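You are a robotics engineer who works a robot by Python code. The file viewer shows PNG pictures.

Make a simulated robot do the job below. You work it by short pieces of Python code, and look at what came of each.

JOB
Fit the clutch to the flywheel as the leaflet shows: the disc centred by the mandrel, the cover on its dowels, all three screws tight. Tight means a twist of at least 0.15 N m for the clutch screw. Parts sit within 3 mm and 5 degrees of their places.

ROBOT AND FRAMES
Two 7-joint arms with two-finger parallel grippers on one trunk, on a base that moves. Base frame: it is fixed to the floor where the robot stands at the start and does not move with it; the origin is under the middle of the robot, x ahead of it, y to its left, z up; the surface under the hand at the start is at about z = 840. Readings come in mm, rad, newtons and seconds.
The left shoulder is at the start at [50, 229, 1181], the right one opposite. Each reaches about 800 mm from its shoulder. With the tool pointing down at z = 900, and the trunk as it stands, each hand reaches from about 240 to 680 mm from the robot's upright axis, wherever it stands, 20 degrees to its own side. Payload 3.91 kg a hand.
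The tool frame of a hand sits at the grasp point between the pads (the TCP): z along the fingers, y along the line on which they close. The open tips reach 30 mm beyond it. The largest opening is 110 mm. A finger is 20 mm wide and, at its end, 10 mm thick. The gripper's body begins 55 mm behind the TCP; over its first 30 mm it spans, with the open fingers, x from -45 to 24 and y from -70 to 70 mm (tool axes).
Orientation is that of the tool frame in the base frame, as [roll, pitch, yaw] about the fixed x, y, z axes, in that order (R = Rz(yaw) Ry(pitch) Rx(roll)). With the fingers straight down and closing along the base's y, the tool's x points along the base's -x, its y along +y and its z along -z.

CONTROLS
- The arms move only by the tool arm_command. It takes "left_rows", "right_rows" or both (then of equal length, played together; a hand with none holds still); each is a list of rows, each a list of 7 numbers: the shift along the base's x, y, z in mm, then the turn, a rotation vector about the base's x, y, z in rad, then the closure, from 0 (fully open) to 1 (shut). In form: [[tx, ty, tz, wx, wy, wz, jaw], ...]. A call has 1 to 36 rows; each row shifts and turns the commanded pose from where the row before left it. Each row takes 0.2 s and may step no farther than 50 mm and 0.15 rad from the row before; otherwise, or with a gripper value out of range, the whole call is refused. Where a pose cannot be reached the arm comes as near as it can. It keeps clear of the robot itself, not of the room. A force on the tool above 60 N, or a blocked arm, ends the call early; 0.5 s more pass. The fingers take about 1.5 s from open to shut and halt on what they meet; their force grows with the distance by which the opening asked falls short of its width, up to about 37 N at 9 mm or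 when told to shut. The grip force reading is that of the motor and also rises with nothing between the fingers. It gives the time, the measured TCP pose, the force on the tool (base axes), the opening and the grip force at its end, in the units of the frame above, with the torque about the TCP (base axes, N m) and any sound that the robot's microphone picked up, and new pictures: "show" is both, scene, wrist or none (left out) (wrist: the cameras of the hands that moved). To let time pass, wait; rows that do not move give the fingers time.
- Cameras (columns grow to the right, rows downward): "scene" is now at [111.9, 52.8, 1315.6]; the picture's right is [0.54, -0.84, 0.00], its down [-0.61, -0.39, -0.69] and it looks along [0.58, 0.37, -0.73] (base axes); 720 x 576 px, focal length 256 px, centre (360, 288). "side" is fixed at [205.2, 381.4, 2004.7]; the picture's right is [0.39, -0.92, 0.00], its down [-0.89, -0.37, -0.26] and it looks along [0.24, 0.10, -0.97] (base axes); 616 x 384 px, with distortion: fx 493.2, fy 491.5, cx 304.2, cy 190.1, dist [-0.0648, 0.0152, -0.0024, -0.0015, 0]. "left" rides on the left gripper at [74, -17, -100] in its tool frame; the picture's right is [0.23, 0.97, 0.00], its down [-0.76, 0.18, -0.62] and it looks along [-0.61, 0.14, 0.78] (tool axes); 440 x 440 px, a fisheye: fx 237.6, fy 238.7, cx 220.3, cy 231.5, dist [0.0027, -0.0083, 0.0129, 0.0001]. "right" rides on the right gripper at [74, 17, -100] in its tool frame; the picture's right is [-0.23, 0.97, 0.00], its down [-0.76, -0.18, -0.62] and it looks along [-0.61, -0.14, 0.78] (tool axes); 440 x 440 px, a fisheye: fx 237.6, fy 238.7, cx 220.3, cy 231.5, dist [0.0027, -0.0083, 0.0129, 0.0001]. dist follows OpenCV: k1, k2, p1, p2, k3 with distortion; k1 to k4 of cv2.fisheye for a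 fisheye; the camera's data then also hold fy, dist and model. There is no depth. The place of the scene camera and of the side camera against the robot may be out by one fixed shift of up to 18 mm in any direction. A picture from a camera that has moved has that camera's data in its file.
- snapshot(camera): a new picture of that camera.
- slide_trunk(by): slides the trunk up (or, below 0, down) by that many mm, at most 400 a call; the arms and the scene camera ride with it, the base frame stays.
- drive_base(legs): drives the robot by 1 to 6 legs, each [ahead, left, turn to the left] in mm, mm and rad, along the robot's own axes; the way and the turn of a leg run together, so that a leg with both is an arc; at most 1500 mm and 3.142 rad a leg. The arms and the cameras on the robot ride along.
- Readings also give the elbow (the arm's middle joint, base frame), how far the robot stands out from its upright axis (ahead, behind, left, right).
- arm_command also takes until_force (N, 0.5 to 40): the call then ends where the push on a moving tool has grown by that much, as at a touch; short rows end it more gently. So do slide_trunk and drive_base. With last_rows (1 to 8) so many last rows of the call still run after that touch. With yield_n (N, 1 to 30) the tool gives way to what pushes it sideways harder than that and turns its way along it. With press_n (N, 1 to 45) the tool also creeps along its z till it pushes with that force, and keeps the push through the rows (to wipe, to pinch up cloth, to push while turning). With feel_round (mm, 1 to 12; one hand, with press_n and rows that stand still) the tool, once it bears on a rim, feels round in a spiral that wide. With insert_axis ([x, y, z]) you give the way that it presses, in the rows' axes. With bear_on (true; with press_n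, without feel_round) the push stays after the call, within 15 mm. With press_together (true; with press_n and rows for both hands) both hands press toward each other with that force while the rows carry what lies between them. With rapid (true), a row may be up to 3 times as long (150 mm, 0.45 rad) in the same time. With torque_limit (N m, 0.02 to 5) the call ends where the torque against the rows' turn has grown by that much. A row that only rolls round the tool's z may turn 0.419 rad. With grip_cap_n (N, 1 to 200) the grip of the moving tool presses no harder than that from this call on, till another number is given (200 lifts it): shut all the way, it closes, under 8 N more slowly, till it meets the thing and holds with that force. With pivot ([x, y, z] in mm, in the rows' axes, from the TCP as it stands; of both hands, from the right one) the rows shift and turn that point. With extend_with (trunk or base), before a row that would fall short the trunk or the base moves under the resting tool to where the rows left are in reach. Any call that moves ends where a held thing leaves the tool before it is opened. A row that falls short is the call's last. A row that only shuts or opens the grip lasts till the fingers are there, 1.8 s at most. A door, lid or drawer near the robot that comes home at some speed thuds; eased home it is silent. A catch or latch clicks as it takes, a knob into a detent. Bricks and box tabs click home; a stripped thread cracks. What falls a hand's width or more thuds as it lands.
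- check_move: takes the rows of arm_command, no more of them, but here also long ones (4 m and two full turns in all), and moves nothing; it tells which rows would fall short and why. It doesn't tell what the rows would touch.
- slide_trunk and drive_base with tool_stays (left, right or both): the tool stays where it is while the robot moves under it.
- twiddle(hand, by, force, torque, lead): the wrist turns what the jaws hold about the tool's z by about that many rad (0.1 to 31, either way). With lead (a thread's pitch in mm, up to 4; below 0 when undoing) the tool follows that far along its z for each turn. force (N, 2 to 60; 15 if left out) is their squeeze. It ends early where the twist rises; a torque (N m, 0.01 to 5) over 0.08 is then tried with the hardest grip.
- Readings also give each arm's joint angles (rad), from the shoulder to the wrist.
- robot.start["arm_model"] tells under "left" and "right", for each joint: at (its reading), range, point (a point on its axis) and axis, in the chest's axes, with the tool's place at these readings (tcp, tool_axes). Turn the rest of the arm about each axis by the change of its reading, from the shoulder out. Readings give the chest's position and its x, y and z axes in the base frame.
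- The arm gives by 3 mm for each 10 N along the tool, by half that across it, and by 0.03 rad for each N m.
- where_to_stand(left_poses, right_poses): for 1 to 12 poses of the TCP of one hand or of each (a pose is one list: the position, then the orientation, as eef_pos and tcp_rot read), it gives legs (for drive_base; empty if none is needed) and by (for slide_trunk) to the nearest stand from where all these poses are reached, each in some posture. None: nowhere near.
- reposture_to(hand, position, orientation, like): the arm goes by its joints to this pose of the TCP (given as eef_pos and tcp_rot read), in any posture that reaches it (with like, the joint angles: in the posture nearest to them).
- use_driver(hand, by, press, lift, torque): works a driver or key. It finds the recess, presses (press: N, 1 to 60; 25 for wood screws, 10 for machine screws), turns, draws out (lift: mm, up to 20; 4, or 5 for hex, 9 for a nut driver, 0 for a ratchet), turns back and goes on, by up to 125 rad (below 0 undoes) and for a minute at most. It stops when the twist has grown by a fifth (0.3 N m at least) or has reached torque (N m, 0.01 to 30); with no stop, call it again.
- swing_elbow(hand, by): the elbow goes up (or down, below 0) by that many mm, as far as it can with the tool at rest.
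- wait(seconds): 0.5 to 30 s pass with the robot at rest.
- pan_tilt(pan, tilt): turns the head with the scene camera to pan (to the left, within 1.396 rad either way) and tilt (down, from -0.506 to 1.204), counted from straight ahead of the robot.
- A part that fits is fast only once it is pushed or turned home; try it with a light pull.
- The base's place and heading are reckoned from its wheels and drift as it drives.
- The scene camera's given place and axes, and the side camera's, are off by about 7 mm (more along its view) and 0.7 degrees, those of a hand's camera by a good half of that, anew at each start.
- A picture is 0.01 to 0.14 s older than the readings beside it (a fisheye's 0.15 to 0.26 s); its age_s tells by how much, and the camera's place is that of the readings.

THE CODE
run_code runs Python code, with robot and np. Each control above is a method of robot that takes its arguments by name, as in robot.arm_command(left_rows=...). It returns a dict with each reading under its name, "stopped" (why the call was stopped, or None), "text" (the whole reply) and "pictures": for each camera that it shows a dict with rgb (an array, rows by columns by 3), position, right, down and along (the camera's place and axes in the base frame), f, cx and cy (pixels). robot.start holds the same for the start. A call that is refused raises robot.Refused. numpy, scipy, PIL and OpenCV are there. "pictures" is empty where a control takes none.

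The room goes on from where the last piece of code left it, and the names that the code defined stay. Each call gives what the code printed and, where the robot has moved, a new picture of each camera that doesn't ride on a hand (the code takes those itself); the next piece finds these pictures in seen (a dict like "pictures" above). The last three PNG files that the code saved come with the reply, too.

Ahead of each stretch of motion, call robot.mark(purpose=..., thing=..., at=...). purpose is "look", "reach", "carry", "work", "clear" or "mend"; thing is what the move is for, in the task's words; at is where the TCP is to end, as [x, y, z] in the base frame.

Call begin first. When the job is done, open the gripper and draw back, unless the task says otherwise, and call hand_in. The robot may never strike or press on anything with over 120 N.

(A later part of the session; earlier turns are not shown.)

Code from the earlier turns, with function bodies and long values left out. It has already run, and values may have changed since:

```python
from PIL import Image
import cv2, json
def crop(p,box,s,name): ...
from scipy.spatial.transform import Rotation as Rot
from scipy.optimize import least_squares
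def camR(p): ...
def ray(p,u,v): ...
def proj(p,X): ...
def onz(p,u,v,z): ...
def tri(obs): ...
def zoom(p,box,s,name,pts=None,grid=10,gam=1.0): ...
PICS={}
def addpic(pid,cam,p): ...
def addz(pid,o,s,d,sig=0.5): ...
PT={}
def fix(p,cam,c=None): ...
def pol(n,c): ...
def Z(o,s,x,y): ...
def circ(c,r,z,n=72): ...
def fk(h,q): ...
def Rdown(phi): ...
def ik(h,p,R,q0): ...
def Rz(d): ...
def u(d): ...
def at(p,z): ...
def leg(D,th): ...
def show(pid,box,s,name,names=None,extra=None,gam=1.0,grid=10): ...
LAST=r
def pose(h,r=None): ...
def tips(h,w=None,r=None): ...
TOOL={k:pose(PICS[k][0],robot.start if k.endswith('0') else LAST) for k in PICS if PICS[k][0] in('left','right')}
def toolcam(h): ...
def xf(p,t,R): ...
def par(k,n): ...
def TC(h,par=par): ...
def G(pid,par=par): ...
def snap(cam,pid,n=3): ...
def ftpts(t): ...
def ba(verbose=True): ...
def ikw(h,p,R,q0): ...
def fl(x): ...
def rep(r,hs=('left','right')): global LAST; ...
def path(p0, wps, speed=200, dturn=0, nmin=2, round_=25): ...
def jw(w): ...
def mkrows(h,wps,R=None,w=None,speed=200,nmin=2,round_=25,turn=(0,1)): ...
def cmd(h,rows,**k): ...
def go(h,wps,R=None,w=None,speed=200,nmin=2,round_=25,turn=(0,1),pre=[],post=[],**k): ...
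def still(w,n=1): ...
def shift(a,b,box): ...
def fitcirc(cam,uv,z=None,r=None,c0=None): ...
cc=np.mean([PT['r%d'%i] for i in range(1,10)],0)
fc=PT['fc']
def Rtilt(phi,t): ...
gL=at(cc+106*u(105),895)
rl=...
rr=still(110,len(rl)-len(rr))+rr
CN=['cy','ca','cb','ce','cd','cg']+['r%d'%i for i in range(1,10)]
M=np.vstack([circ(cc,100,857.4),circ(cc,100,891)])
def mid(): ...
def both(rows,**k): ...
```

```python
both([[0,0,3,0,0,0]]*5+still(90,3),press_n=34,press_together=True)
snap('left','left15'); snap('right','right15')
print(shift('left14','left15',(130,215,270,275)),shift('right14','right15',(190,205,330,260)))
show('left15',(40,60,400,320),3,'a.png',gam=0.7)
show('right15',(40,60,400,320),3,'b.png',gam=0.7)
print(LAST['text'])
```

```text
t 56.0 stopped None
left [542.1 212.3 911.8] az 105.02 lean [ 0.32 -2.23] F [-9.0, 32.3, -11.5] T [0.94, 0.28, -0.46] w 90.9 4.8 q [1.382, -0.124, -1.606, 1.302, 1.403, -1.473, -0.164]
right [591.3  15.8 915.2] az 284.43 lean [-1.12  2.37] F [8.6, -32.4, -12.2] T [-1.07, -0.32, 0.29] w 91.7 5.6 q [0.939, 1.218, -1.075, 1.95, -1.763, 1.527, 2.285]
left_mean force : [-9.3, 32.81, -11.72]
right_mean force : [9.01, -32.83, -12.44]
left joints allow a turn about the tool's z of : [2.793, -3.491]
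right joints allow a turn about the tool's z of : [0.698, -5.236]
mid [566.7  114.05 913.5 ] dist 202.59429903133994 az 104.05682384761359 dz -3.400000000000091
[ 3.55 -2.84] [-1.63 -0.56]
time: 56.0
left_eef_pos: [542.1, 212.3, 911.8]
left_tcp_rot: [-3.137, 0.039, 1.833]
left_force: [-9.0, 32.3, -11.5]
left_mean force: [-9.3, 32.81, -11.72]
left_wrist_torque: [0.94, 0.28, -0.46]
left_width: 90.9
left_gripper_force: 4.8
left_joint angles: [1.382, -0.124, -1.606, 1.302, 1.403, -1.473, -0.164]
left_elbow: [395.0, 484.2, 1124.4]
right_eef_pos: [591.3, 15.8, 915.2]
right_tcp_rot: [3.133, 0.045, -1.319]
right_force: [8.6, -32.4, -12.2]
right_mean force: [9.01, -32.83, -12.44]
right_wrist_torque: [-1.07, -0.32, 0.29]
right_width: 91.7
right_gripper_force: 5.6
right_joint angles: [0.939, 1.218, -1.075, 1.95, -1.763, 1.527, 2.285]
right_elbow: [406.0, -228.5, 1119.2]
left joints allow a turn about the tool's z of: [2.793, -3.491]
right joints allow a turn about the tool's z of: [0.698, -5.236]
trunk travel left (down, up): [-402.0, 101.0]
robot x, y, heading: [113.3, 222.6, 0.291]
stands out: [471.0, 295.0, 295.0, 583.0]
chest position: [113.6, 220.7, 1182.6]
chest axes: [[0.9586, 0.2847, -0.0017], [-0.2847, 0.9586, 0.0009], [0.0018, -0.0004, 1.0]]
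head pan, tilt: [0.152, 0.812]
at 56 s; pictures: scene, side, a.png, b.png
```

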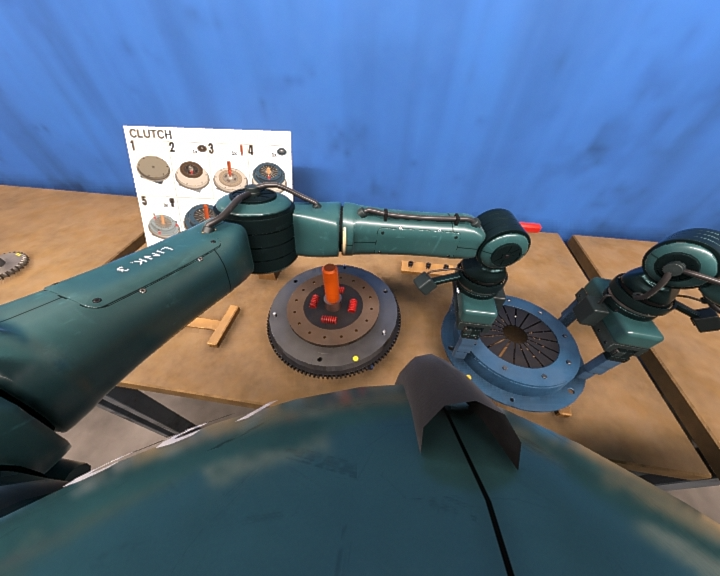

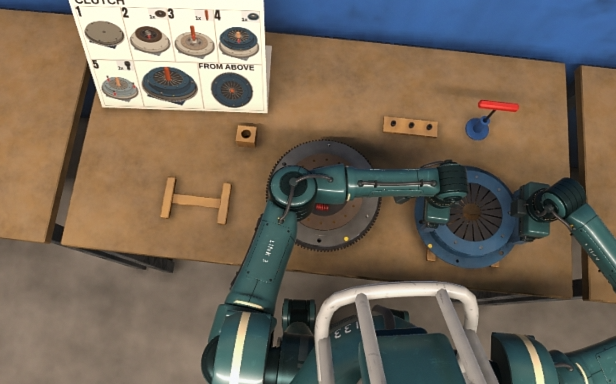

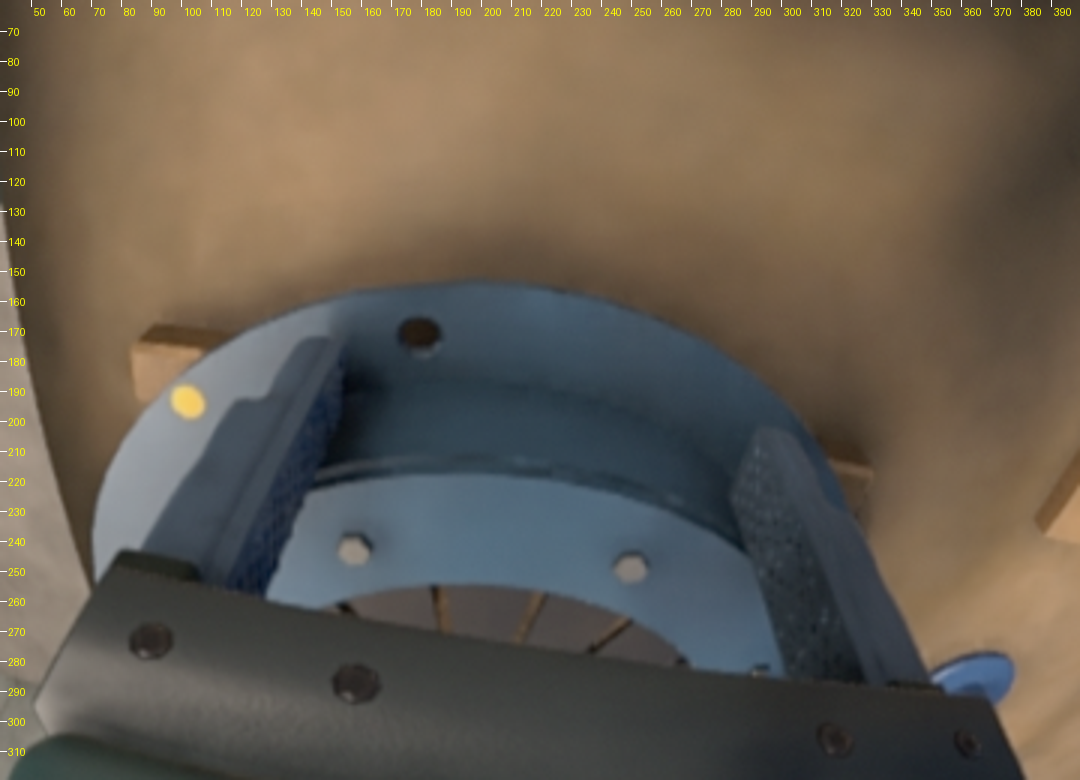

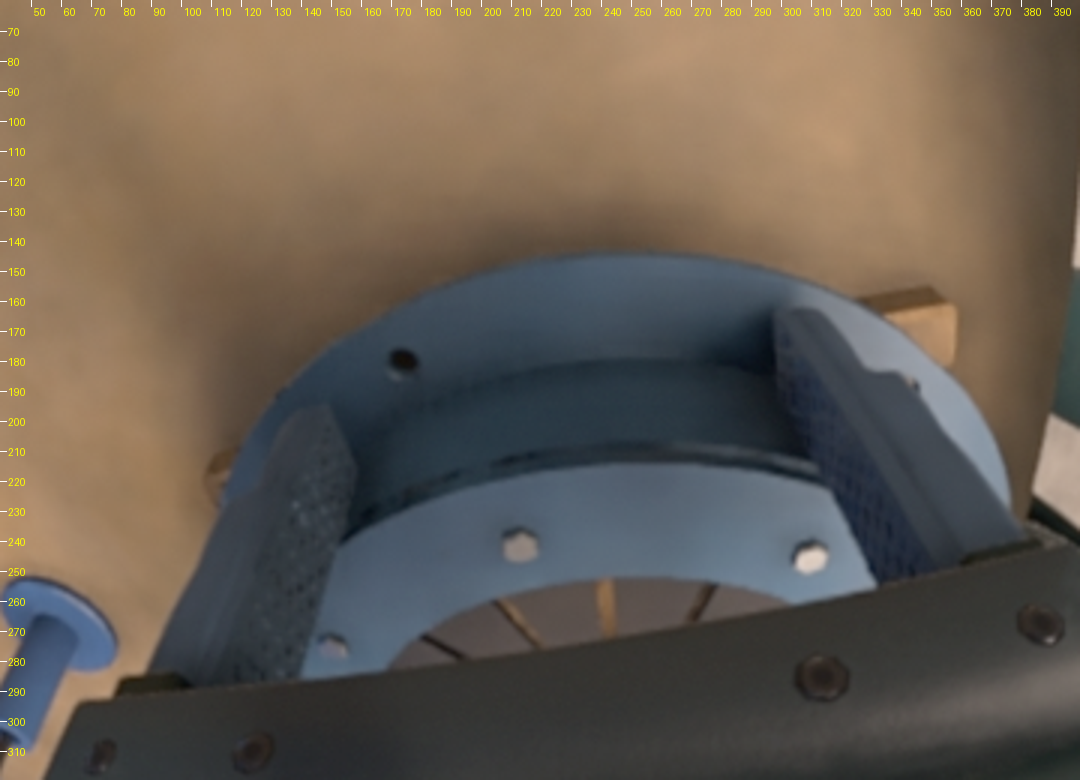

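```python
ba(['ca','cf','cy','r3','r4','r7','r8'])
cc=np.mean([PT['r%d'%i] for i in range(1,10)],0); fc=PT['fc']
print(cc,[pol(n,cc) for n in ['cy','ca','cb','ce','cf','cg','cd']+['r%d'%i for i in range(1,10)]])
print([pol(n,fc) for n in ['fy','hA','hB','hC','d1','d2','d3']])
# cover model: origin on the axis at flange top, yellow dot at azimuth 0
RH=112.7
CM={'cy':118.8*u(0),'ca':RH*u(-30),'cb':RH*u(35),'ce':RH*u(90),'cf':RH*u(150),'cg':RH*u(210),'cd':RH*u(260)}
for i in range(1,10): CM['r%d'%i]=84.7*u(-140+40*(i-1))+[0,0,cc[2]-PT['ca'][2]]
def covR(x): return Rot.from_rotvec(np.radians([x[3],x[4],0])).as_matrix()@Rz(x[5])
def covpts(x,ns): return np.array([x[:3]+covR(x)@CM[n] for n in ns])
def fitcov(obs,x0):
    def f(x): return np.concatenate([(proj(G(pid),covpts(x,list(d)))-[Z(o,s,*v) for v in d.values()]).ravel() for pid,o,s,d in obs])
    s=least_squares(f,x0); return s.x,round(float(np.sqrt(np.mean(s.fun**2))),2)
D={13:(dict(cy=(182,406),ca=(408,347),r4=(336,565),r3=(616,589)),dict(cf=(396,381),r8=(526,565),r7=(820,563),r9=(331,671))),
14:(dict(cy=(185,405),ca=(413,344),r4=(343,558),r3=(623,580)),dict(cf=(399,374),r8=(524,556),r7=(816,559),r9=(332,663))),
15:(dict(cy=(187,401),ca=(419,338),r4=(354,550),r3=(630,569)),dict(cf=(402,364),r8=(520,546),r7=(811,558),r9=(333,646)))}
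def contacts(x,h,pid):
    t,R=TOOL[pid]; out=[]
    for y in(-45.5,45.5):
        c=covR(x).T@(t+R@[-9.3,y,30]-x[:3]); out.append([np.hypot(*c[:2]),np.degrees(np.arctan2(c[1],c[0])),c[2]])
    return np.array(out).ravel()
for k,(dl,dr) in D.items():
    x0=np.r_[cc[:2],860,0,0,151.4]; ol=('left%d'%k,(40,60),3,dl); orr=('right%d'%k,(40,60),3,dr)
    x,e=fitcov([ol,orr],x0); print(k,x,e,contacts(x,'left',ol[0]),contacts(x,'right',orr[0]))
    x,e=fitcov([ol],x0); print('  L',x,e,contacts(x,'left',ol[0]))
    x,e=fitcov([orr],x0); print('  R',x,e,contacts(x,'right',orr[0]))
```

```text
c_scene [-2.71 17.29  1.19] [-1.18  0.66 -0.13]
c_side [ 4.03  4.13 13.38] [-0.41  0.02 -0.16]
c_left [-1.61 -1.19 -3.17] [ 0.16 -0.12  0.24]
c_right [-3.27  0.68  7.62] [-0.48  0.32 -0.02]
s_0 [0.11 3.42] -0.35717120141302766
ft [  9.35  29.77  22.95 -63.13  24.82  45.22] rms 0.4731951258765004
ca [505.13 210.8  858.5 ] [0.41 0.47 0.77] [0.3, 0.1, 0.2, 0.6, 0.3, 0.4, 0.3, 0.4, 0.5]
cf [623.02  18.93 858.5 ] [0.5  0.63 0.78] [0.2, 0.3]
cy [460.08 171.56 858.49] [0.47 0.53 0.77] [0.3, 0.3, 0.3, 0.3, 0.1, 0.1]
r3 [561.51 199.63 893.43] [0.49 0.48 0.71] [0.3, 0.3, 0.3, 0.4, 0.6, 0.1, 0.5]
r4 [507.99 178.44 893.32] [0.41 0.5  0.7 ] [0.2, 0.5, 0.4, 0.1, 0.4, 0.1, 0.4, 0.1]
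r7 [537.19  34.56 893.47] [0.46 0.5  0.7 ] [0.1, 0.2, 0.4, 0.3, 0.0, 0.6]
r8 [595.01  36.36 893.4 ] [0.42 0.5  0.7 ] [0.2, 0.1, 0.1, 0.2, 0.1, 0.2]
[563.92 114.94 893.38] [('cy', 118.3, 151.4), ('ca', 112.5, 121.5), ('cb', 112.6, -173.5), ('ce', 112.8, -118.5), ('cf', 112.7, -58.4), ('cg', 112.9, 1.5), ('cd', 112.4, 51.9), ('r1', 84.2, 11.6), ('r2', 84.6, 51.4), ('r3', 84.7, 91.6), ('r4', 84.6, 131.4), ('r5', 84.6, 171.5), ('r6', 84.5, -148.4), ('r7', 84.7, -108.4), ('r8', 84.5, -68.4), ('r9', 84.6, -28.6)]
[('fy', 118.4, -133.5), ('hA', 112.2, -163.6), ('hB', 112.7, -43.5), ('hC', 112.2, 76.4), ('d1', 112.4, -98.3), ('d2', 112.8, 16.5), ('d3', 112.5, 126.4)]
13 [564.68 113.74 860.02  -0.14   0.19 151.27] 0.55 [100.26 -20.43   5.23 102.   -73.9    5.43] [100.33 160.49   5.31 101.52 106.9    5.11]
  L [564.69 112.83 856.86   1.02   0.66 151.17] 0.23 [101.11 -20.68   6.29 103.   -73.63   6.74]
  R [564.52 114.2  857.92  -1.1    0.11 151.34] 0.29 [100.87 160.28   6.06 102.05 106.99   5.57]
14 [565.78 114.08 862.12  -1.69   0.77 150.86] 0.37 [101.29 -20.12   7.29 102.17 -73.25   9.01] [101.13 160.22   8.63 102.   107.     7.27]
  L [565.1  113.61 860.31  -0.84   1.08 150.44] 0.13 [101.31 -20.17   7.62 102.85 -73.1    9.47]
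  R [566.1  114.44 863.12  -1.11   1.11 150.6 ] 0.05 [101.08 160.22   8.79 102.33 107.08   7.14]
15 [566.3  113.53 873.09  -2.37   3.1  150.18] 0.25 [101.05 -19.36   8.91 102.27 -72.43  14.22] [100.81 160.33  12.57 101.79 107.04   7.64]
  L [565.85 113.25 872.69  -2.11   3.08 149.89] 0.04 [101.01 -19.37   9.03 102.68 -72.34  14.2 ]
  R [566.39 113.47 872.84  -2.62   3.26 150.12] 0.12 [100.73 160.33  12.67 101.8  107.03   7.4 ]
at 56 s; pictures: none, as the robot has not moved
```

```python
XC=fitcov([('left15',(40,60),3,D[15][0]),('right15',(40,60),3,D[15][1])],np.r_[cc[:2],860,0,0,151.4])[0]
REF={'left':('left15',{n:Z((40,60),3,*v) for n,v in D[15][0].items()}),'right':('right15',{n:Z((40,60),3,*v) for n,v in D[15][1].items()})}
both(still(90,5),press_n=45,press_together=True)
snap('left','left16'); snap('right','right16')
def pair(k,name,pts=None,box=(70,130,390,300),s=4):
    ims=[]
    for h in('left','right'):
        show(h+str(k),box,s,'tmp.jpg',extra=pts,gam=0.7); ims.append(np.array(Image.open('tmp.jpg')))
    Image.fromarray(np.vstack(ims)).save(name)
pair(16,'a.png')
print(shift('left15','left16',(130,215,270,275)),shift('right15','right16',(190,205,330,260)))
if LAST['stopped'] is None:
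    both([[0,0,2,np.radians(2.0)/6,-np.radians(2.6)/6,0]]*6+still(90,3),press_n=45,press_together=True)
    snap('left','left17'); snap('right','right17'); pair(17,'b.png')
    print(shift('left16','left17',(130,215,270,275)),shift('right16','right17',(190,205,330,260)))
```

```text
t 57.3 stopped None
left [542.9 210.8 912.2] az 104.91 lean [-0.01 -1.43] F [-11.9, 43.3, -10.9] T [1.11, 0.35, -0.47] w 90.9 5.0 q [1.384, -0.138, -1.607, 1.283, 1.405, -1.485, -0.173]
right [591.3  15.8 915.2] az 284.31 lean [-0.93  1.42] F [11.9, -42.5, -13.1] T [-1.38, -0.45, 0.38] w 91.7 5.4 q [0.942, 1.21, -1.079, 1.951, -1.778, 1.539, 2.299]
left_mean force : [-11.2, 41.38, -11.43]
right_mean force : [11.3, -41.39, -12.84]
left joints allow a turn about the tool's z of : [2.793, -3.316]
right joints allow a turn about the tool's z of : [0.698, -5.236]
mid [567.1 113.3 913.7] dist 200.93919478289942 az 103.93941341607771 dz -3.0
[-0.03 -0.22] [-0.02 -0.56]
t 59.3 stopped None
left [543.1 211.  925.7] az 104.79 lean [2.69 0.47] F [-11.4, 43.4, -10.5] T [1.17, 0.31, -0.39] w 90.9 4.9 q [1.419, -0.143, -1.609, 1.318, 1.381, -1.506, -0.131]
right [590.6  17.4 924.7] az 284.37 lean [1.57 3.  ] F [11.6, -43.4, -14.1] T [-1.45, -0.31, 0.17] w 91.7 6.7 q [0.937, 1.246, -1.058, 1.991, -1.78, 1.503, 2.306]
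left_mean force : [-12.2, 43.68, -10.39]
right_mean force : [11.68, -43.62, -13.89]
left joints allow a turn about the tool's z of : [2.793, -3.142]
right joints allow a turn about the tool's z of : [0.698, -5.236]
mid [566.85 114.2  925.2 ] dist 199.34445063758358 az 103.78528412106806 dz 1.0
[ 0.35 -0.38] [-0.26 -0.91]
at 59 s; pictures: scene, side, a.png, b.png
```

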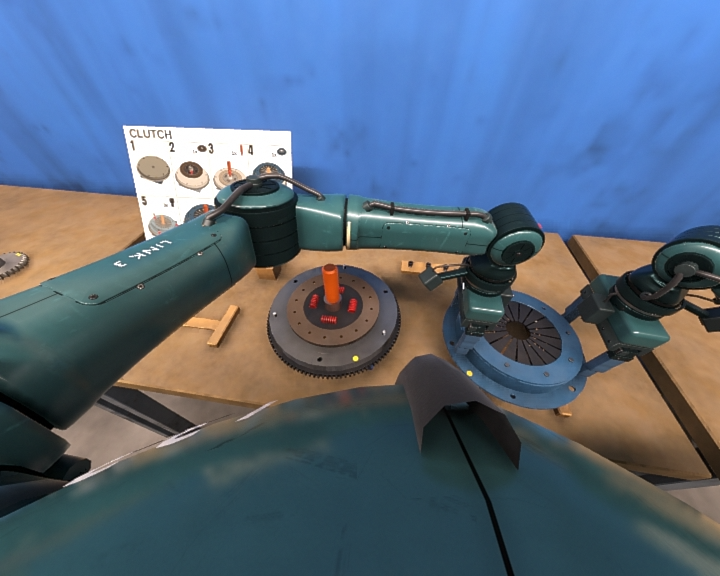

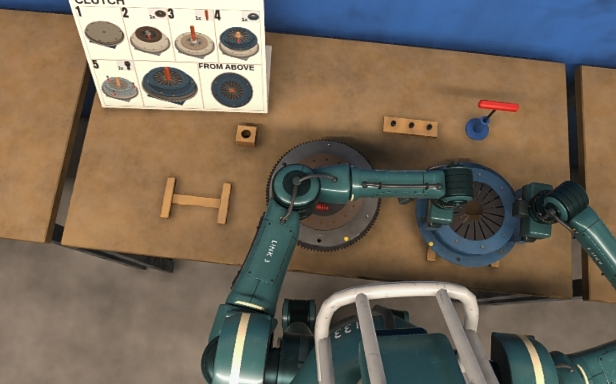

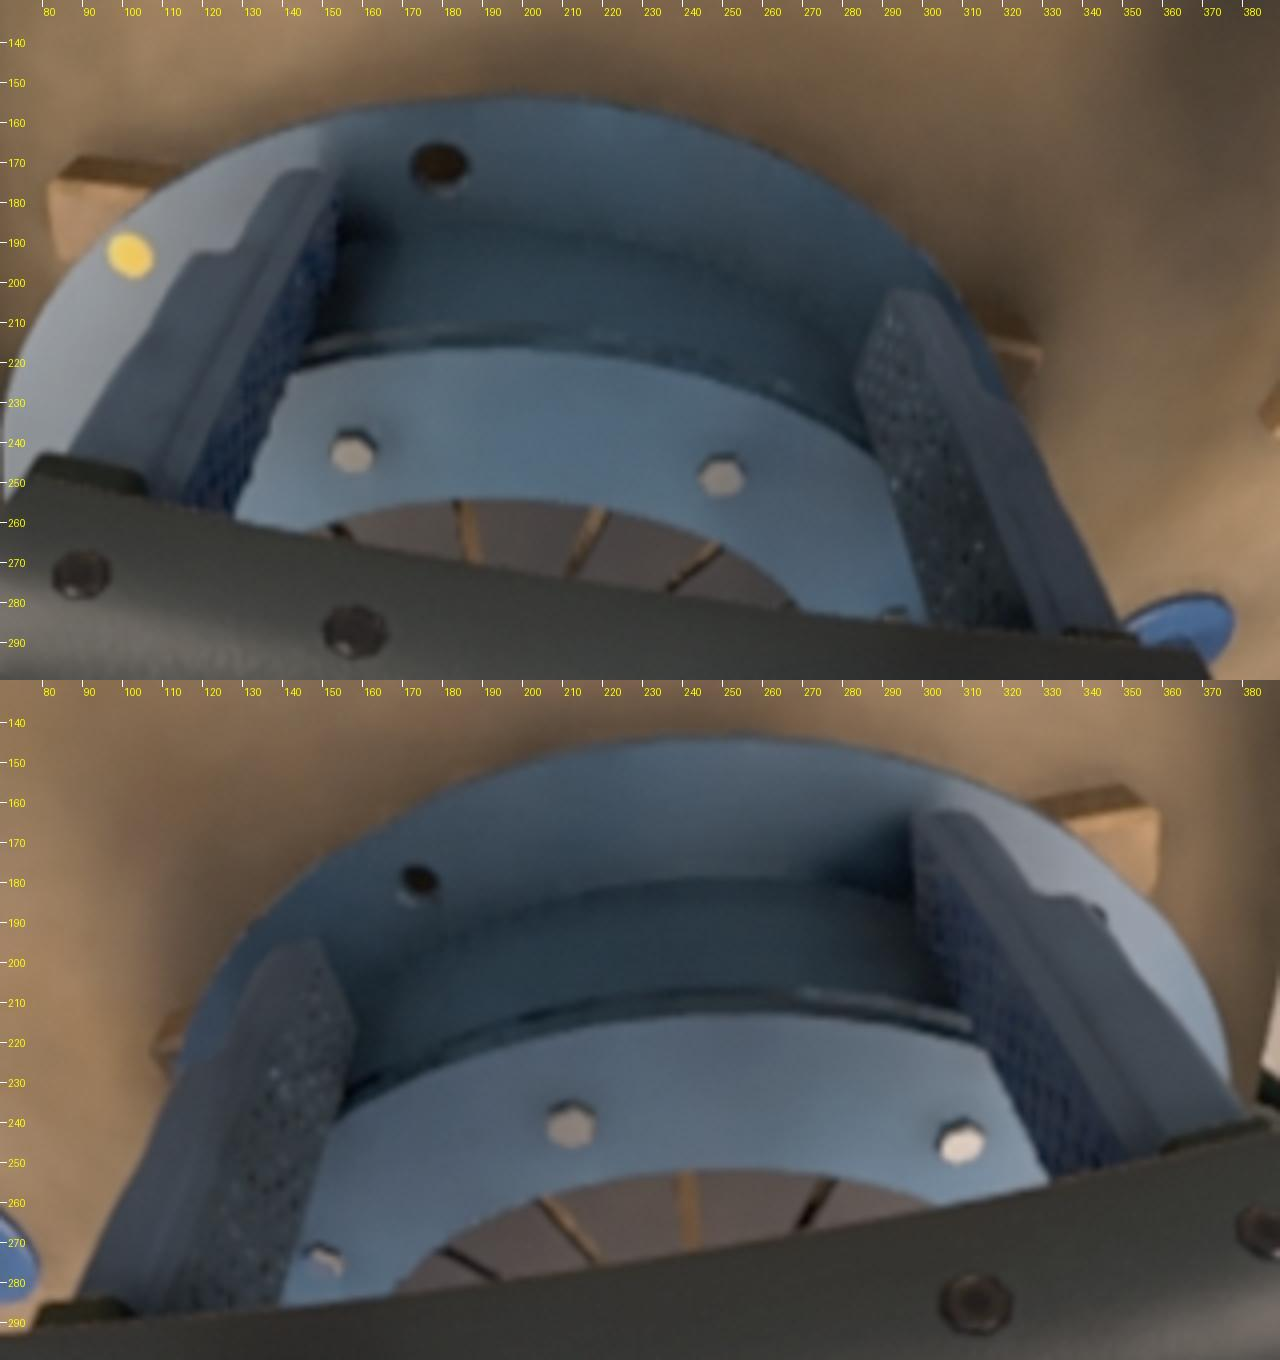

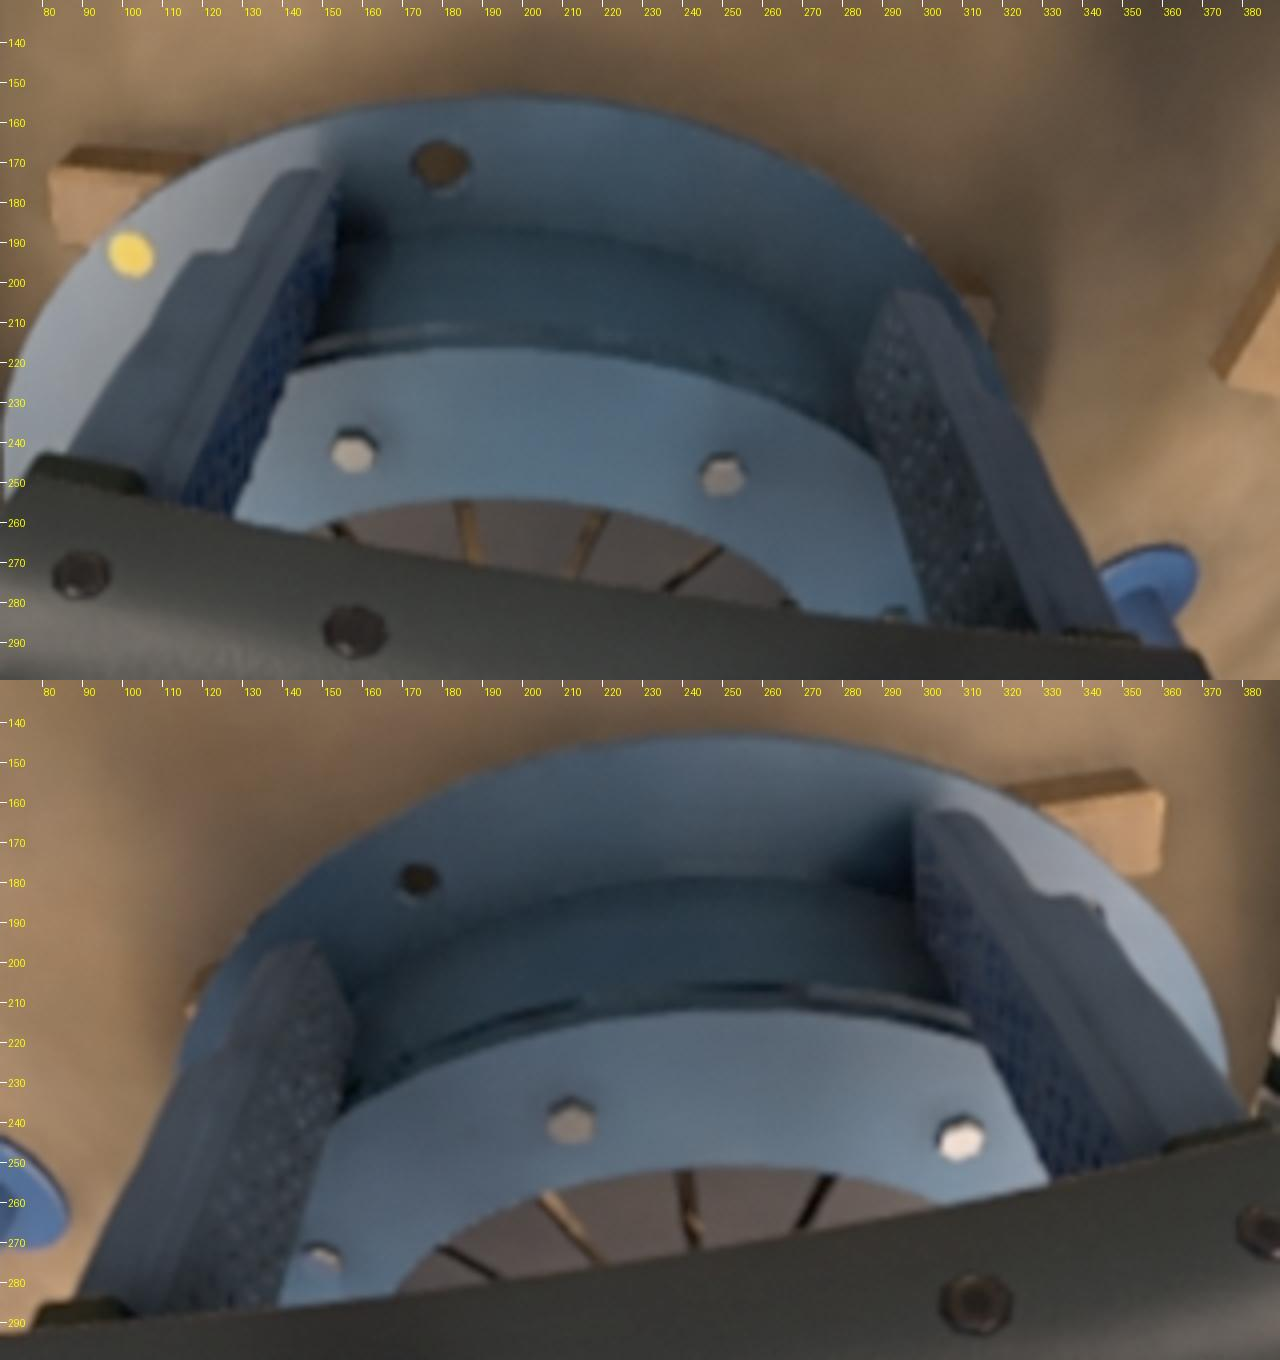

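```python
def gray(pid): return cv2.cvtColor(PICS[pid][1]['rgb'],cv2.COLOR_RGB2GRAY).astype(np.float32)
def track(p0,p1,uv,rad=9,sr=7):
    A=cv2.getRectSubPix(gray(p0),(2*rad+1,)*2,tuple(map(float,uv))); B=cv2.getRectSubPix(gray(p1),(2*(rad+sr)+1,)*2,tuple(map(float,uv)))
    A,B=[cv2.resize(x,None,fx=4,fy=4,interpolation=cv2.INTER_CUBIC) for x in(A,B)]
    _,m,_,l=cv2.minMaxLoc(cv2.matchTemplate(B,A,cv2.TM_CCOEFF_NORMED))
    return (uv[0]+l[0]/4-sr,uv[1]+l[1]/4-sr),m
def covstate(k,take=True):
    global XC
    obs=[]
    for h in('left','right'):
        pid=h+str(k)
        if take: snap(h,pid,1)
        p0,d=REF[h]; t={n:track(p0,pid,uv) for n,uv in d.items()}
        print(h,{n:(np.round(np.subtract(v[0],d[n]),1).tolist(),round(v[1],2)) for n,v in t.items()})
        obs.append((pid,(.5,.5),1,{n:v[0] for n,v in t.items() if v[1]>0.7}))
    x0=np.r_[mid()-[0,0,40],0,0,np.degrees(np.arctan2(*pose('left')[1][1::-1,0]))%360+45.5]
    XC,e=fitcov(obs,x0); c=np.r_[contacts(XC,'left',obs[0][0])[2::3],contacts(XC,'right',obs[1][0])[2::3]]
    print('cover',XC,e,'tips over flange',c); return c
covstate(16,False); C17=covstate(17,False)
m=mid(); tot=np.r_[(fc-XC[:3])[:2],0]; turn=226.5-XC[5]; print(tot,turn)
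segs=[(0.15,985,0.12),(0.54,1068,0.55),(1,1068,1),(1,945,1)]
rows={'left':[],'right':[]}
for h in rows:
    p=pose(h)[0]; prev=p; pg=0
    for f,z,g in segs:
        q=at(m+f*tot,z)+Rz(g*turn)@(p-m); rows[h].append(fl(q-prev)+[0,0,float(np.radians((g-pg)*turn)),jw(90)]); prev=q; pg=g
print(robot.check_move(left_rows=rows['left'],right_rows=rows['right'])['text'])
for h in rows:
    q=LAST[h+'_joint angles']; p,R=pose(h)
    for f,z,g in segs:
        q,e=ikw(h,at(m+f*tot,z)+Rz(g*turn)@(p-m),Rz(g*turn)@R,q); print(h,q,round(e,1))
```

```text
left {'cy': ([0.0, -0.2], 1.0), 'ca': ([0.2, 0.0], 1.0), 'r4': ([0.2, 0.0], 0.98), 'r3': ([0.0, -0.2], 0.99)}
right {'cf': ([0.2, -0.2], 0.99), 'r8': ([-0.8, -0.8], 0.99), 'r7': ([0.0, -0.2], 1.0), 'r9': ([0.0, -0.8], 0.95)}
cover [566.61 112.84 873.21  -2.19   3.46 150.06] 0.47 tips over flange [ 8.49 14.08 12.88  7.57]
left {'cy': ([0.2, -0.2], 0.99), 'ca': ([0.2, 0.0], 0.89), 'r4': ([0.5, -0.2], 0.97), 'r3': ([0.5, -0.5], 0.97)}
right {'cf': ([0.0, -0.2], 0.97), 'r8': ([-0.8, -1.0], 0.97), 'r7': ([0.0, -1.2], 1.0), 'r9': ([-0.5, -1.2], 0.93)}
cover [568.27 114.93 885.18  -0.28   0.8  149.86] 0.65 tips over flange [ 7.88 13.55 12.3   7.37]
[-85.96 329.43   0.  ] 76.64484329415293
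every row is in reach
left [ 1.51  0.03 -1.52  1.58  1.46 -1.62  0.11] 0.0
left [ 1.66  0.37 -1.4   2.    1.69 -1.75  0.78] 0.0
left [ 1.67  0.74 -1.39  2.27  1.77 -1.76  1.28] 0.0
left [ 1.43  0.76 -1.61  2.29  1.39 -1.58  1.27] 0.0
right [ 1.11  1.08 -1.03  1.99 -1.71  1.71  2.29] 0.0
right [ 1.41  0.53 -1.11  1.67 -1.66  1.91  1.96] 0.0
right [ 1.55 -0.13 -1.24  0.95 -1.73  1.81  1.33] 0.1
right [ 1.35 -0.1  -1.35  0.97 -1.84  1.62  1.32] 0.0
at 59 s; pictures: scene, side
```

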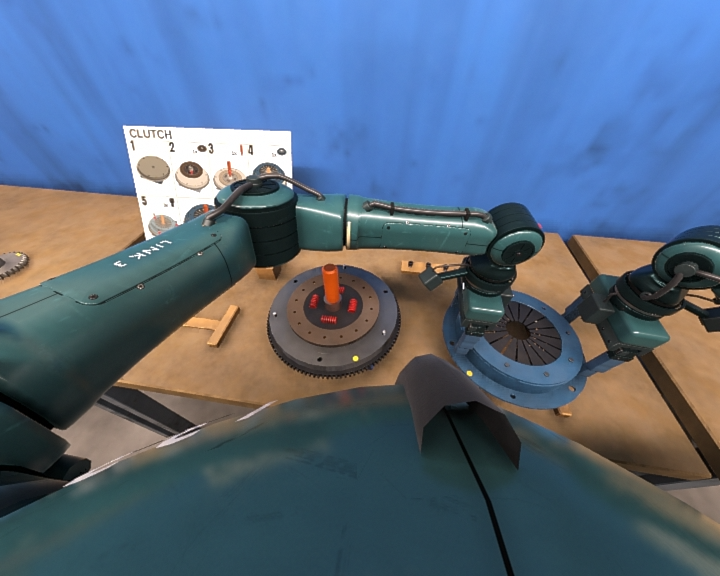

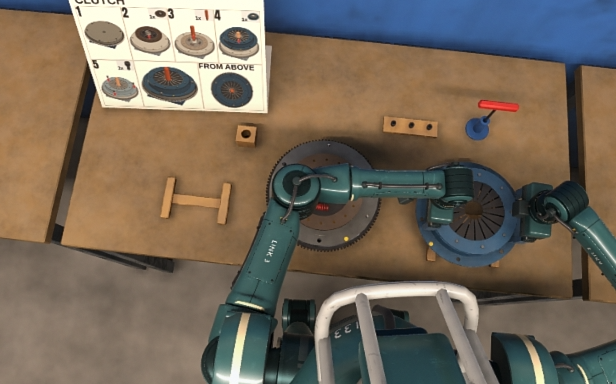

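```python
M0=XC.copy(); TOT=tot; TURN=turn
def covmove(p,az,speed=50,lev=1.0,extra=2,nmin=4,**k):
    d=np.array(p)-XC[:3]; rv=np.radians([-XC[3]*lev,-XC[4]*lev,az-XC[5]])
    n=nmin
    while True:
        w=np.minimum(1,np.minimum(np.arange(1,n+1),np.arange(n,0,-1))/3.); w/=w.sum()
        if w.max()*np.linalg.norm(d)<=speed*.2: break
        n+=1
    f=np.cumsum(w)-w/2
    return both([fl(d*x)+fl(Rz((az-XC[5])*ff)@rv*x) for x,ff in zip(w,f)]+still(90,extra),press_n=45,press_together=True,**k)
covmove(at(M0[:3]+0.12*TOT,940),M0[5]+0.15*TURN,speed=45)
c=covstate(18)
```

```text
t 61.9 stopped None
left [516.8 243.8 980.6] az 116.31 lean [3.13 1.36] F [-19.9, 40.8, -9.9] T [1.09, 0.54, -0.26] w 91.0 6.0 q [1.494, -0.01, -1.524, 1.552, 1.431, -1.621, 0.157]
right [603.5  62.  978.7] az 295.94 lean [1.28 3.99] F [19.3, -41.2, -14.6] T [-1.4, -0.66, 0.28] w 91.8 7.3 q [1.084, 1.1, -1.019, 1.957, -1.719, 1.677, 2.192]
left_mean force : [-19.63, 40.67, -9.9]
right_mean force : [18.97, -41.02, -14.43]
left joints allow a turn about the tool's z of : [3.142, -2.967]
right joints allow a turn about the tool's z of : [0.698, -5.061]
mid [560.15 152.9  979.65] dist 201.42427857634246 az 115.49636644753531 dz 1.8999999999999773
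left {'cy': ([0.5, -0.2], 0.95), 'ca': ([-2.5, -3.5], 0.36), 'r4': ([0.5, -0.8], 0.97), 'r3': ([0.5, -1.0], 0.96)}
right {'cf': ([5.0, 7.0], 0.4), 'r8': ([-0.8, -1.2], 0.97), 'r7': ([0.0, -1.2], 0.99), 'r9': ([-0.5, -1.5], 0.87)}
cover [561.84 154.1  938.32  -0.24   0.3  161.53] 0.47 tips over flange [ 9.49 15.5  13.41  8.23]
at 62 s; pictures: scene, side
```

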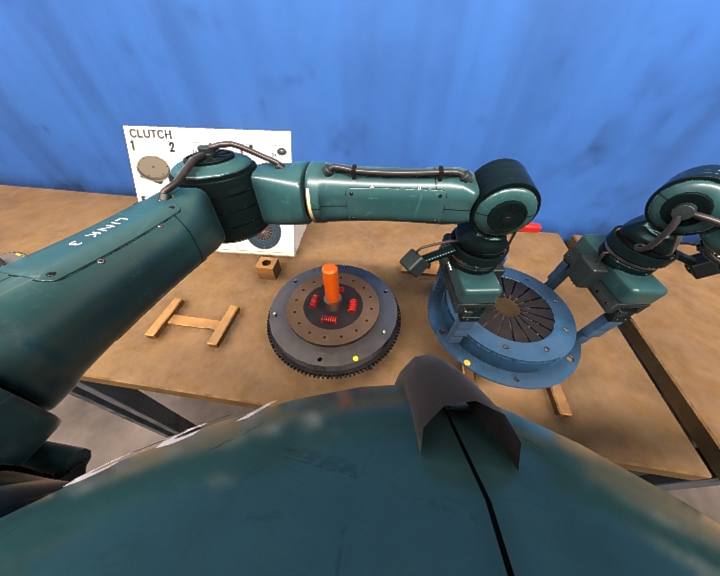

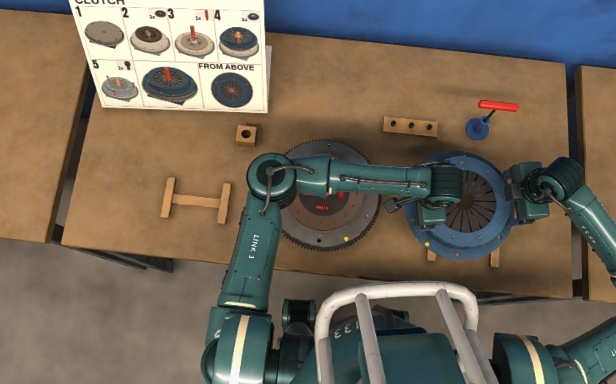

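```python
covmove(at(M0[:3]+0.48*TOT,1030),M0[5]+0.55*TURN,speed=50)
c=covstate(19)
```

```text
t 66.1 stopped None
left [ 449.5  333.9 1073.4] az 146.62 lean [2.59 3.41] F [-37.7, 26.5, -9.7] T [0.67, 1.03, 0.07] w 91.2 6.5 q [1.609, 0.283, -1.339, 1.939, 1.635, -1.834, 0.789]
right [ 616.   219.8 1070.4] az 326.31 lean [-0.93  4.79] F [36.6, -27.1, -13.4] T [-0.89, -1.23, 0.24] w 91.9 7.2 q [1.391, 0.579, -1.068, 1.656, -1.656, 1.904, 1.906]
left_mean force : [-36.51, 26.99, -10.49]
right_mean force : [36.58, -26.41, -13.89]
left joints allow a turn about the tool's z of : [3.665, -2.269]
right joints allow a turn about the tool's z of : [1.047, -4.887]
mid [ 532.75  276.85 1071.9 ] dist 201.86644099503016 az 145.57773274547156 dz 3.0
left {'cy': ([0.5, -0.8], 0.98), 'ca': ([-7.0, 6.8], 0.34), 'r4': ([0.2, -1.5], 0.76), 'r3': ([1.0, -2.2], 0.77)}
right {'cf': ([-7.0, 2.2], 0.53), 'r8': ([0.2, -2.0], 0.96), 'r7': ([-0.2, -2.5], 0.98), 'r9': ([-0.5, -1.8], 0.88)}
cover [ 533.51  279.37 1029.93    0.59    0.06  191.52] 0.32 tips over flange [ 9.97 16.02 14.12  9.35]
at 66 s; pictures: scene, side
```

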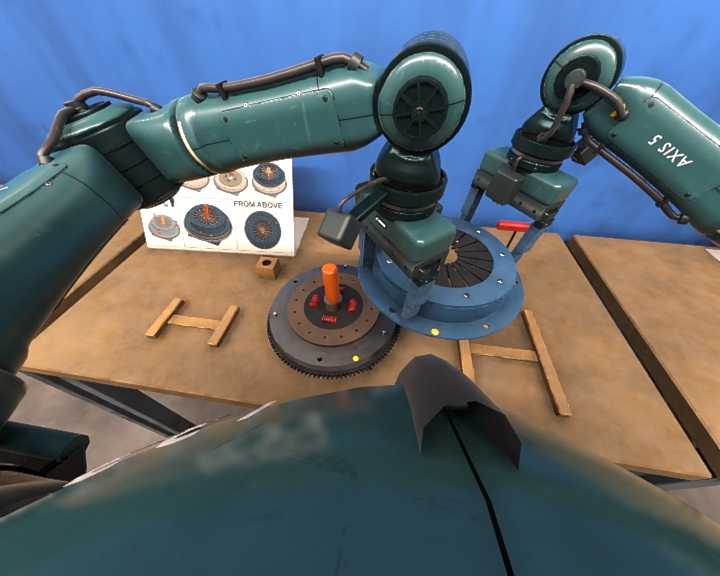

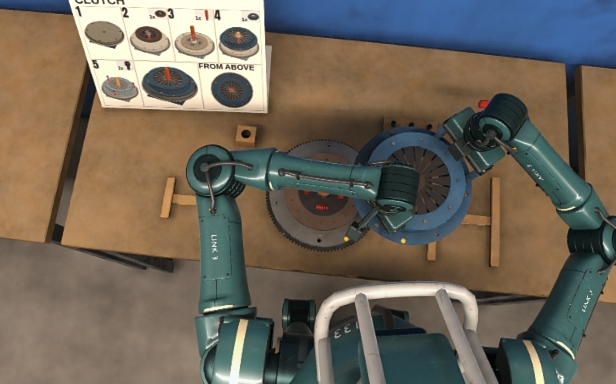

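```python
def both(rows,**k):
    rows=[fl(r[:6])+[jw(90)] for r in rows]
    r=rep(robot.arm_command(left_rows=rows,right_rows=rows,pivot=fl((mid()-pose('right')[0])*0.835),**k))
    d=pose('left')[0]-pose('right')[0]; print('mid',mid(),'dist',np.linalg.norm(d),'az',np.degrees(np.arctan2(d[1],d[0])),'dz',d[2]); return r
covmove(at(fc,1028),226.5,speed=50,extra=3)
c=covstate(20)
snap('scene','scene20'); snap('side','side20')
FN=['hA','hB','hC','d1','d2','d3','fy']
pair(20,'a.png',[PT[n] for n in FN]+list(covpts(XC,list(CM))),box=(70,80,390,300),s=3)
show('side20',(250,110,400,260),7,'b.png',FN,extra=np.vstack([circ(fc,13,1006,16),covpts(XC,list(CM))]))
```

```text
t 71.0 stopped None
left [ 384.7  440.3 1071.7] az 180.89 lean [0.46 3.82] F [-43.7, -0.5, -9.7] T [0.0, 1.29, 0.07] w 91.1 6.8 q [1.574, 0.693, -1.271, 2.253, 1.738, -1.866, 1.306]
right [ 585.1  441.2 1070.4] az 0.74 lean [-3.3   3.08] F [42.8, 0.7, -14.4] T [0.01, -1.44, -0.07] w 92.0 7.6 q [1.557, -0.112, -1.23, 0.951, -1.716, 1.799, 1.325]
left_mean force : [-44.9, -0.13, -10.81]
right_mean force : [45.17, 0.18, -13.66]
left joints allow a turn about the tool's z of : [4.189, -1.745]
right joints allow a turn about the tool's z of : [1.745, -4.189]
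mid [ 484.9   440.75 1071.05] dist 200.4062374278805 az -179.74268535487911 dz 1.2999999999999545
left {'cy': ([1.0, -1.2], 0.95), 'ca': ([3.5, 0.2], 0.58), 'r4': ([0.5, -2.0], 0.95), 'r3': ([0.8, -1.2], 0.5)}
right {'cf': ([-5.2, -0.8], 0.61), 'r8': ([0.0, -2.8], 0.94), 'r7': ([-0.5, -3.2], 0.97), 'r9': ([-0.8, -1.5], 0.88)}
cover [ 484.27  443.18 1029.28    0.43   -0.11  226.31] 0.3 tips over flange [10.06 15.44 13.71  9.43]
at 71 s; pictures: scene, side, a.png, b.png
```

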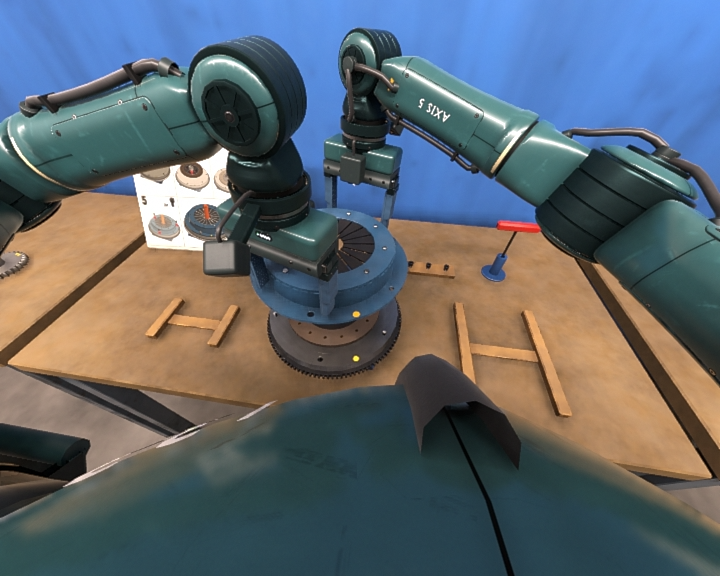

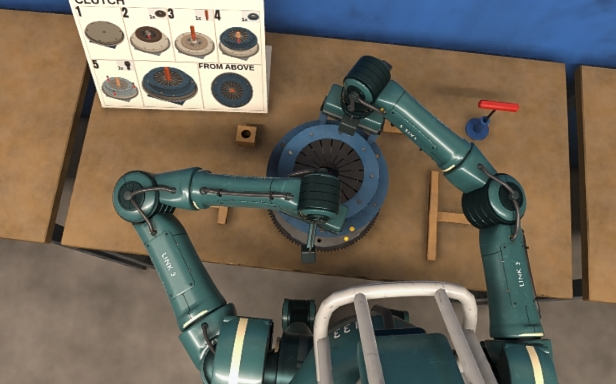

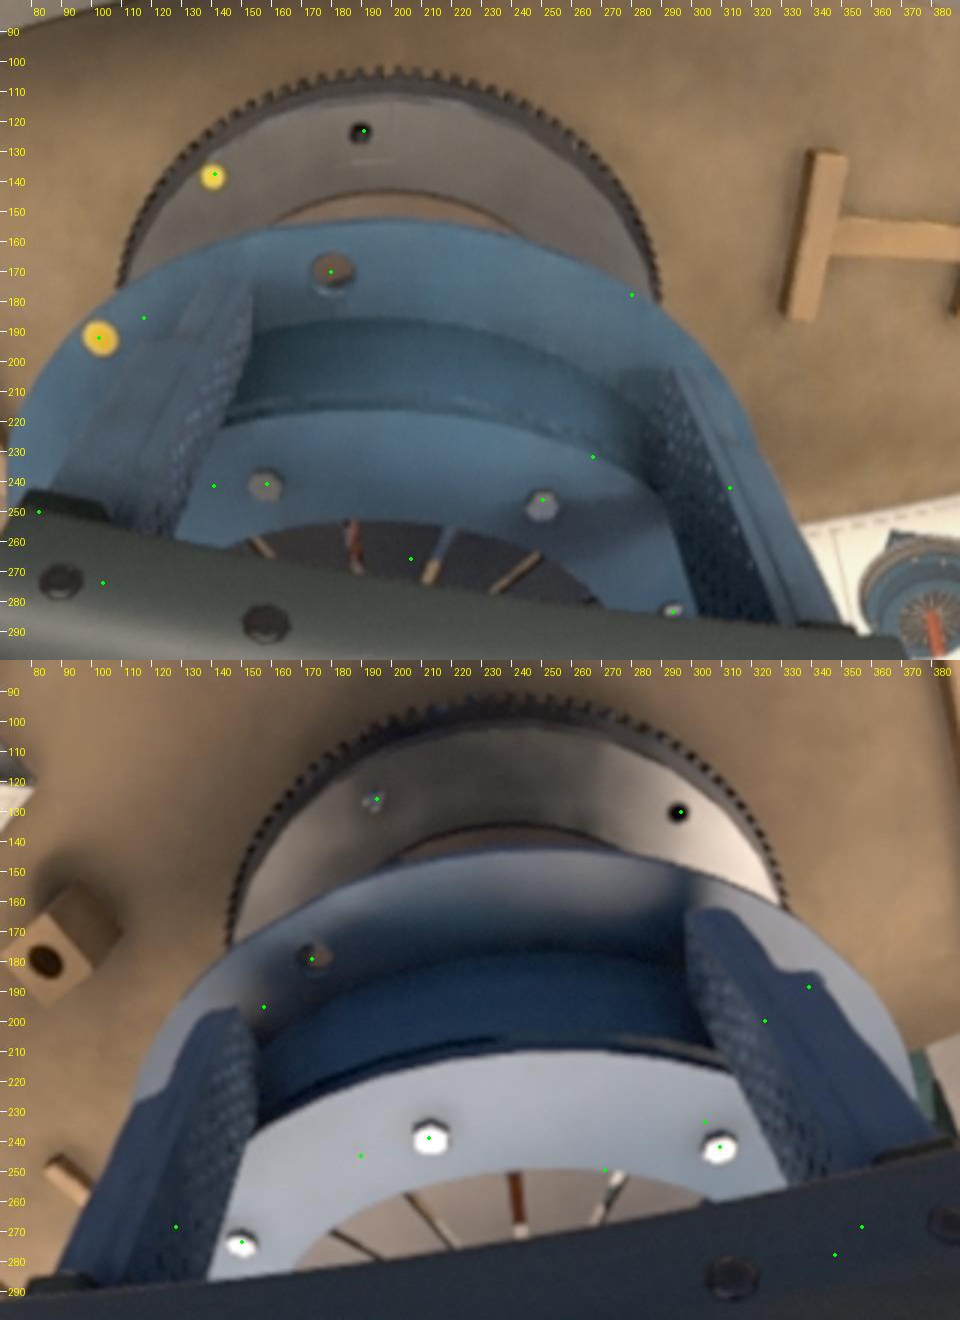

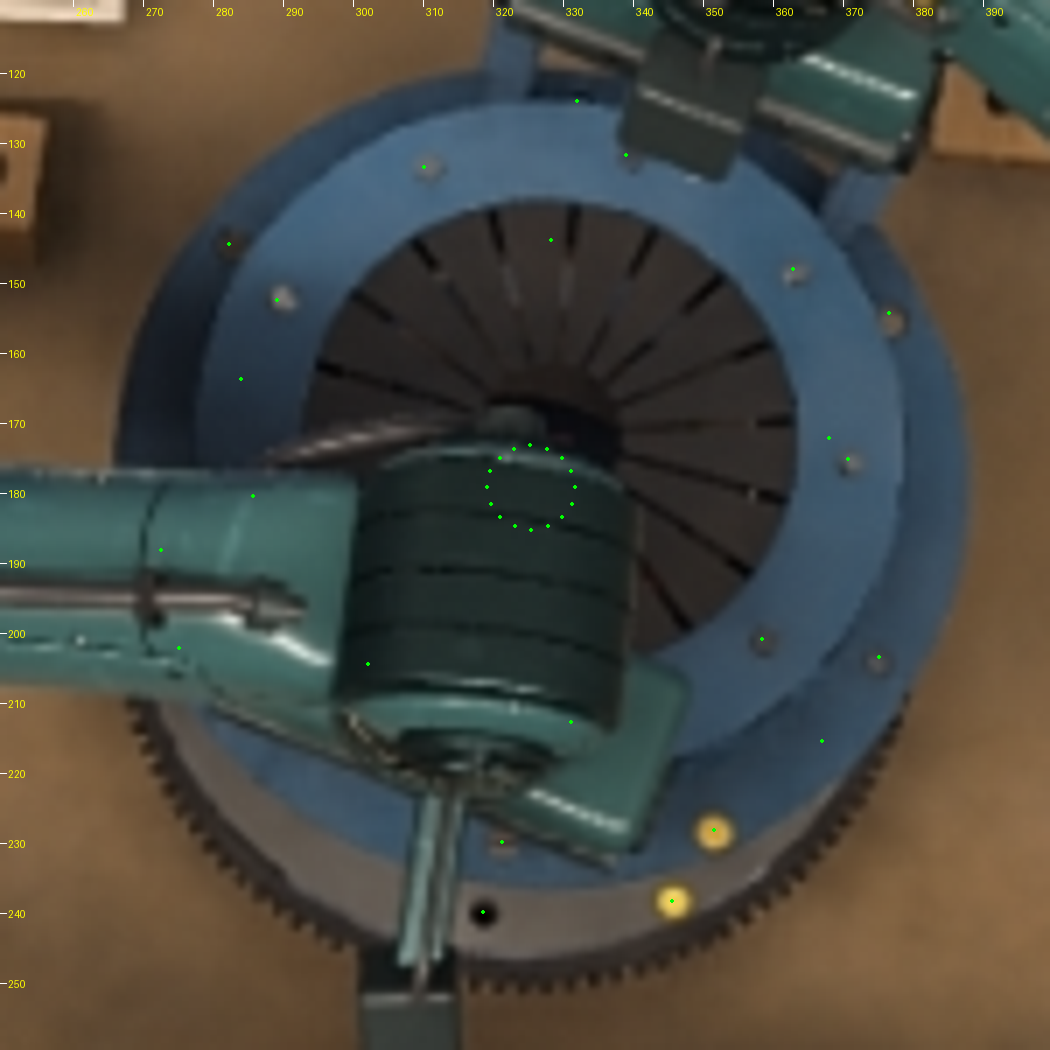

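```python
covmove(at(fc,1016),226.5,speed=25,extra=0)
c=covstate(21)
if LAST['stopped'] is None and np.linalg.norm((XC[:3]-fc)[:2])<4:
    covmove(at(fc,958),226.5,speed=30,extra=3)
    c=covstate(22)
snap('scene','scene22'); snap('side','side22'); snap('left','left22'); snap('right','right22')
pair(22,'a.png',[PT[n] for n in FN]+list(covpts(XC,list(CM))),box=(70,105,370,295),s=4)
show('scene22',(255,230,415,385),7,'b.png',FN,extra=np.vstack([circ(fc,13,1006,16),covpts(XC,list(CM))]))
```

```text
t 72.3 stopped None
left [ 380.5  441.8 1057.4] az 181.24 lean [0.37 3.88] F [-45.5, -0.8, -11.0] T [-0.15, 1.27, -0.14] w 91.1 7.3 q [1.546, 0.705, -1.29, 2.274, 1.702, -1.847, 1.307]
right [ 582.9  442.2 1055.2] az 0.74 lean [-3.36  2.97] F [44.7, 0.2, -14.1] T [0.07, -1.54, 0.14] w 92.0 8.2 q [1.534, -0.106, -1.244, 0.97, -1.724, 1.782, 1.333]
left joints allow a turn about the tool's z of : [4.189, -1.745]
right joints allow a turn about the tool's z of : [1.745, -4.189]
mid [ 481.7  442.  1056.3] dist 202.41235140178574 az -179.88676738158128 dz 2.2000000000000455
left {'cy': ([1.0, -1.2], 0.95), 'ca': ([2.8, -0.8], 0.65), 'r4': ([0.5, -2.2], 0.93), 'r3': ([0.8, -1.2], 0.49)}
right {'cf': ([-5.5, -0.8], 0.59), 'r8': ([0.0, -2.5], 0.94), 'r7': ([-0.5, -3.2], 0.96), 'r9': ([-0.8, -1.5], 0.87)}
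cover [ 481.8   444.33 1013.58    0.37   -0.32  226.18] 0.27 tips over flange [11.69 17.26 13.85  9.66]
t 75.5 stopped None
left [ 382.8  440.7 1003. ] az 181.52 lean [0.03 3.36] F [-45.0, -1.7, -10.1] T [0.01, 1.22, -0.07] w 91.1 6.3 q [1.426, 0.723, -1.381, 2.295, 1.532, -1.768, 1.295]
right [583.3 442.  999.6] az 1.20 lean [-3.54  2.54] F [44.7, 1.2, -14.6] T [-0.07, -1.44, -0.04] w 92.0 8.1 q [1.443, -0.096, -1.302, 0.981, -1.765, 1.702, 1.319]
left_mean force : [-44.67, -1.16, -10.41]
right_mean force : [44.43, 0.99, -13.92]
left joints allow a turn about the tool's z of : [4.189, -1.745]
right joints allow a turn about the tool's z of : [1.745, -4.189]
mid [ 483.05  441.35 1001.3 ] dist 200.53303967177075 az -179.62851137342417 dz 3.3999999999999773
left {'cy': ([1.2, -1.5], 0.98), 'ca': ([1.8, -1.0], 0.9), 'r4': ([0.5, -2.5], 0.92), 'r3': ([0.8, -1.2], 0.47)}
right {'cf': ([-4.2, 0.2], 0.54), 'r8': ([0.0, -2.5], 0.95), 'r7': ([-0.5, -3.5], 0.96), 'r9': ([-0.5, -1.8], 0.87)}
cover [482.71 443.47 959.56   0.16   0.33 226.24] 0.42 tips over flange [10.45 15.51 13.15  9.27]
at 76 s; pictures: scene, side, a.png, b.png
```

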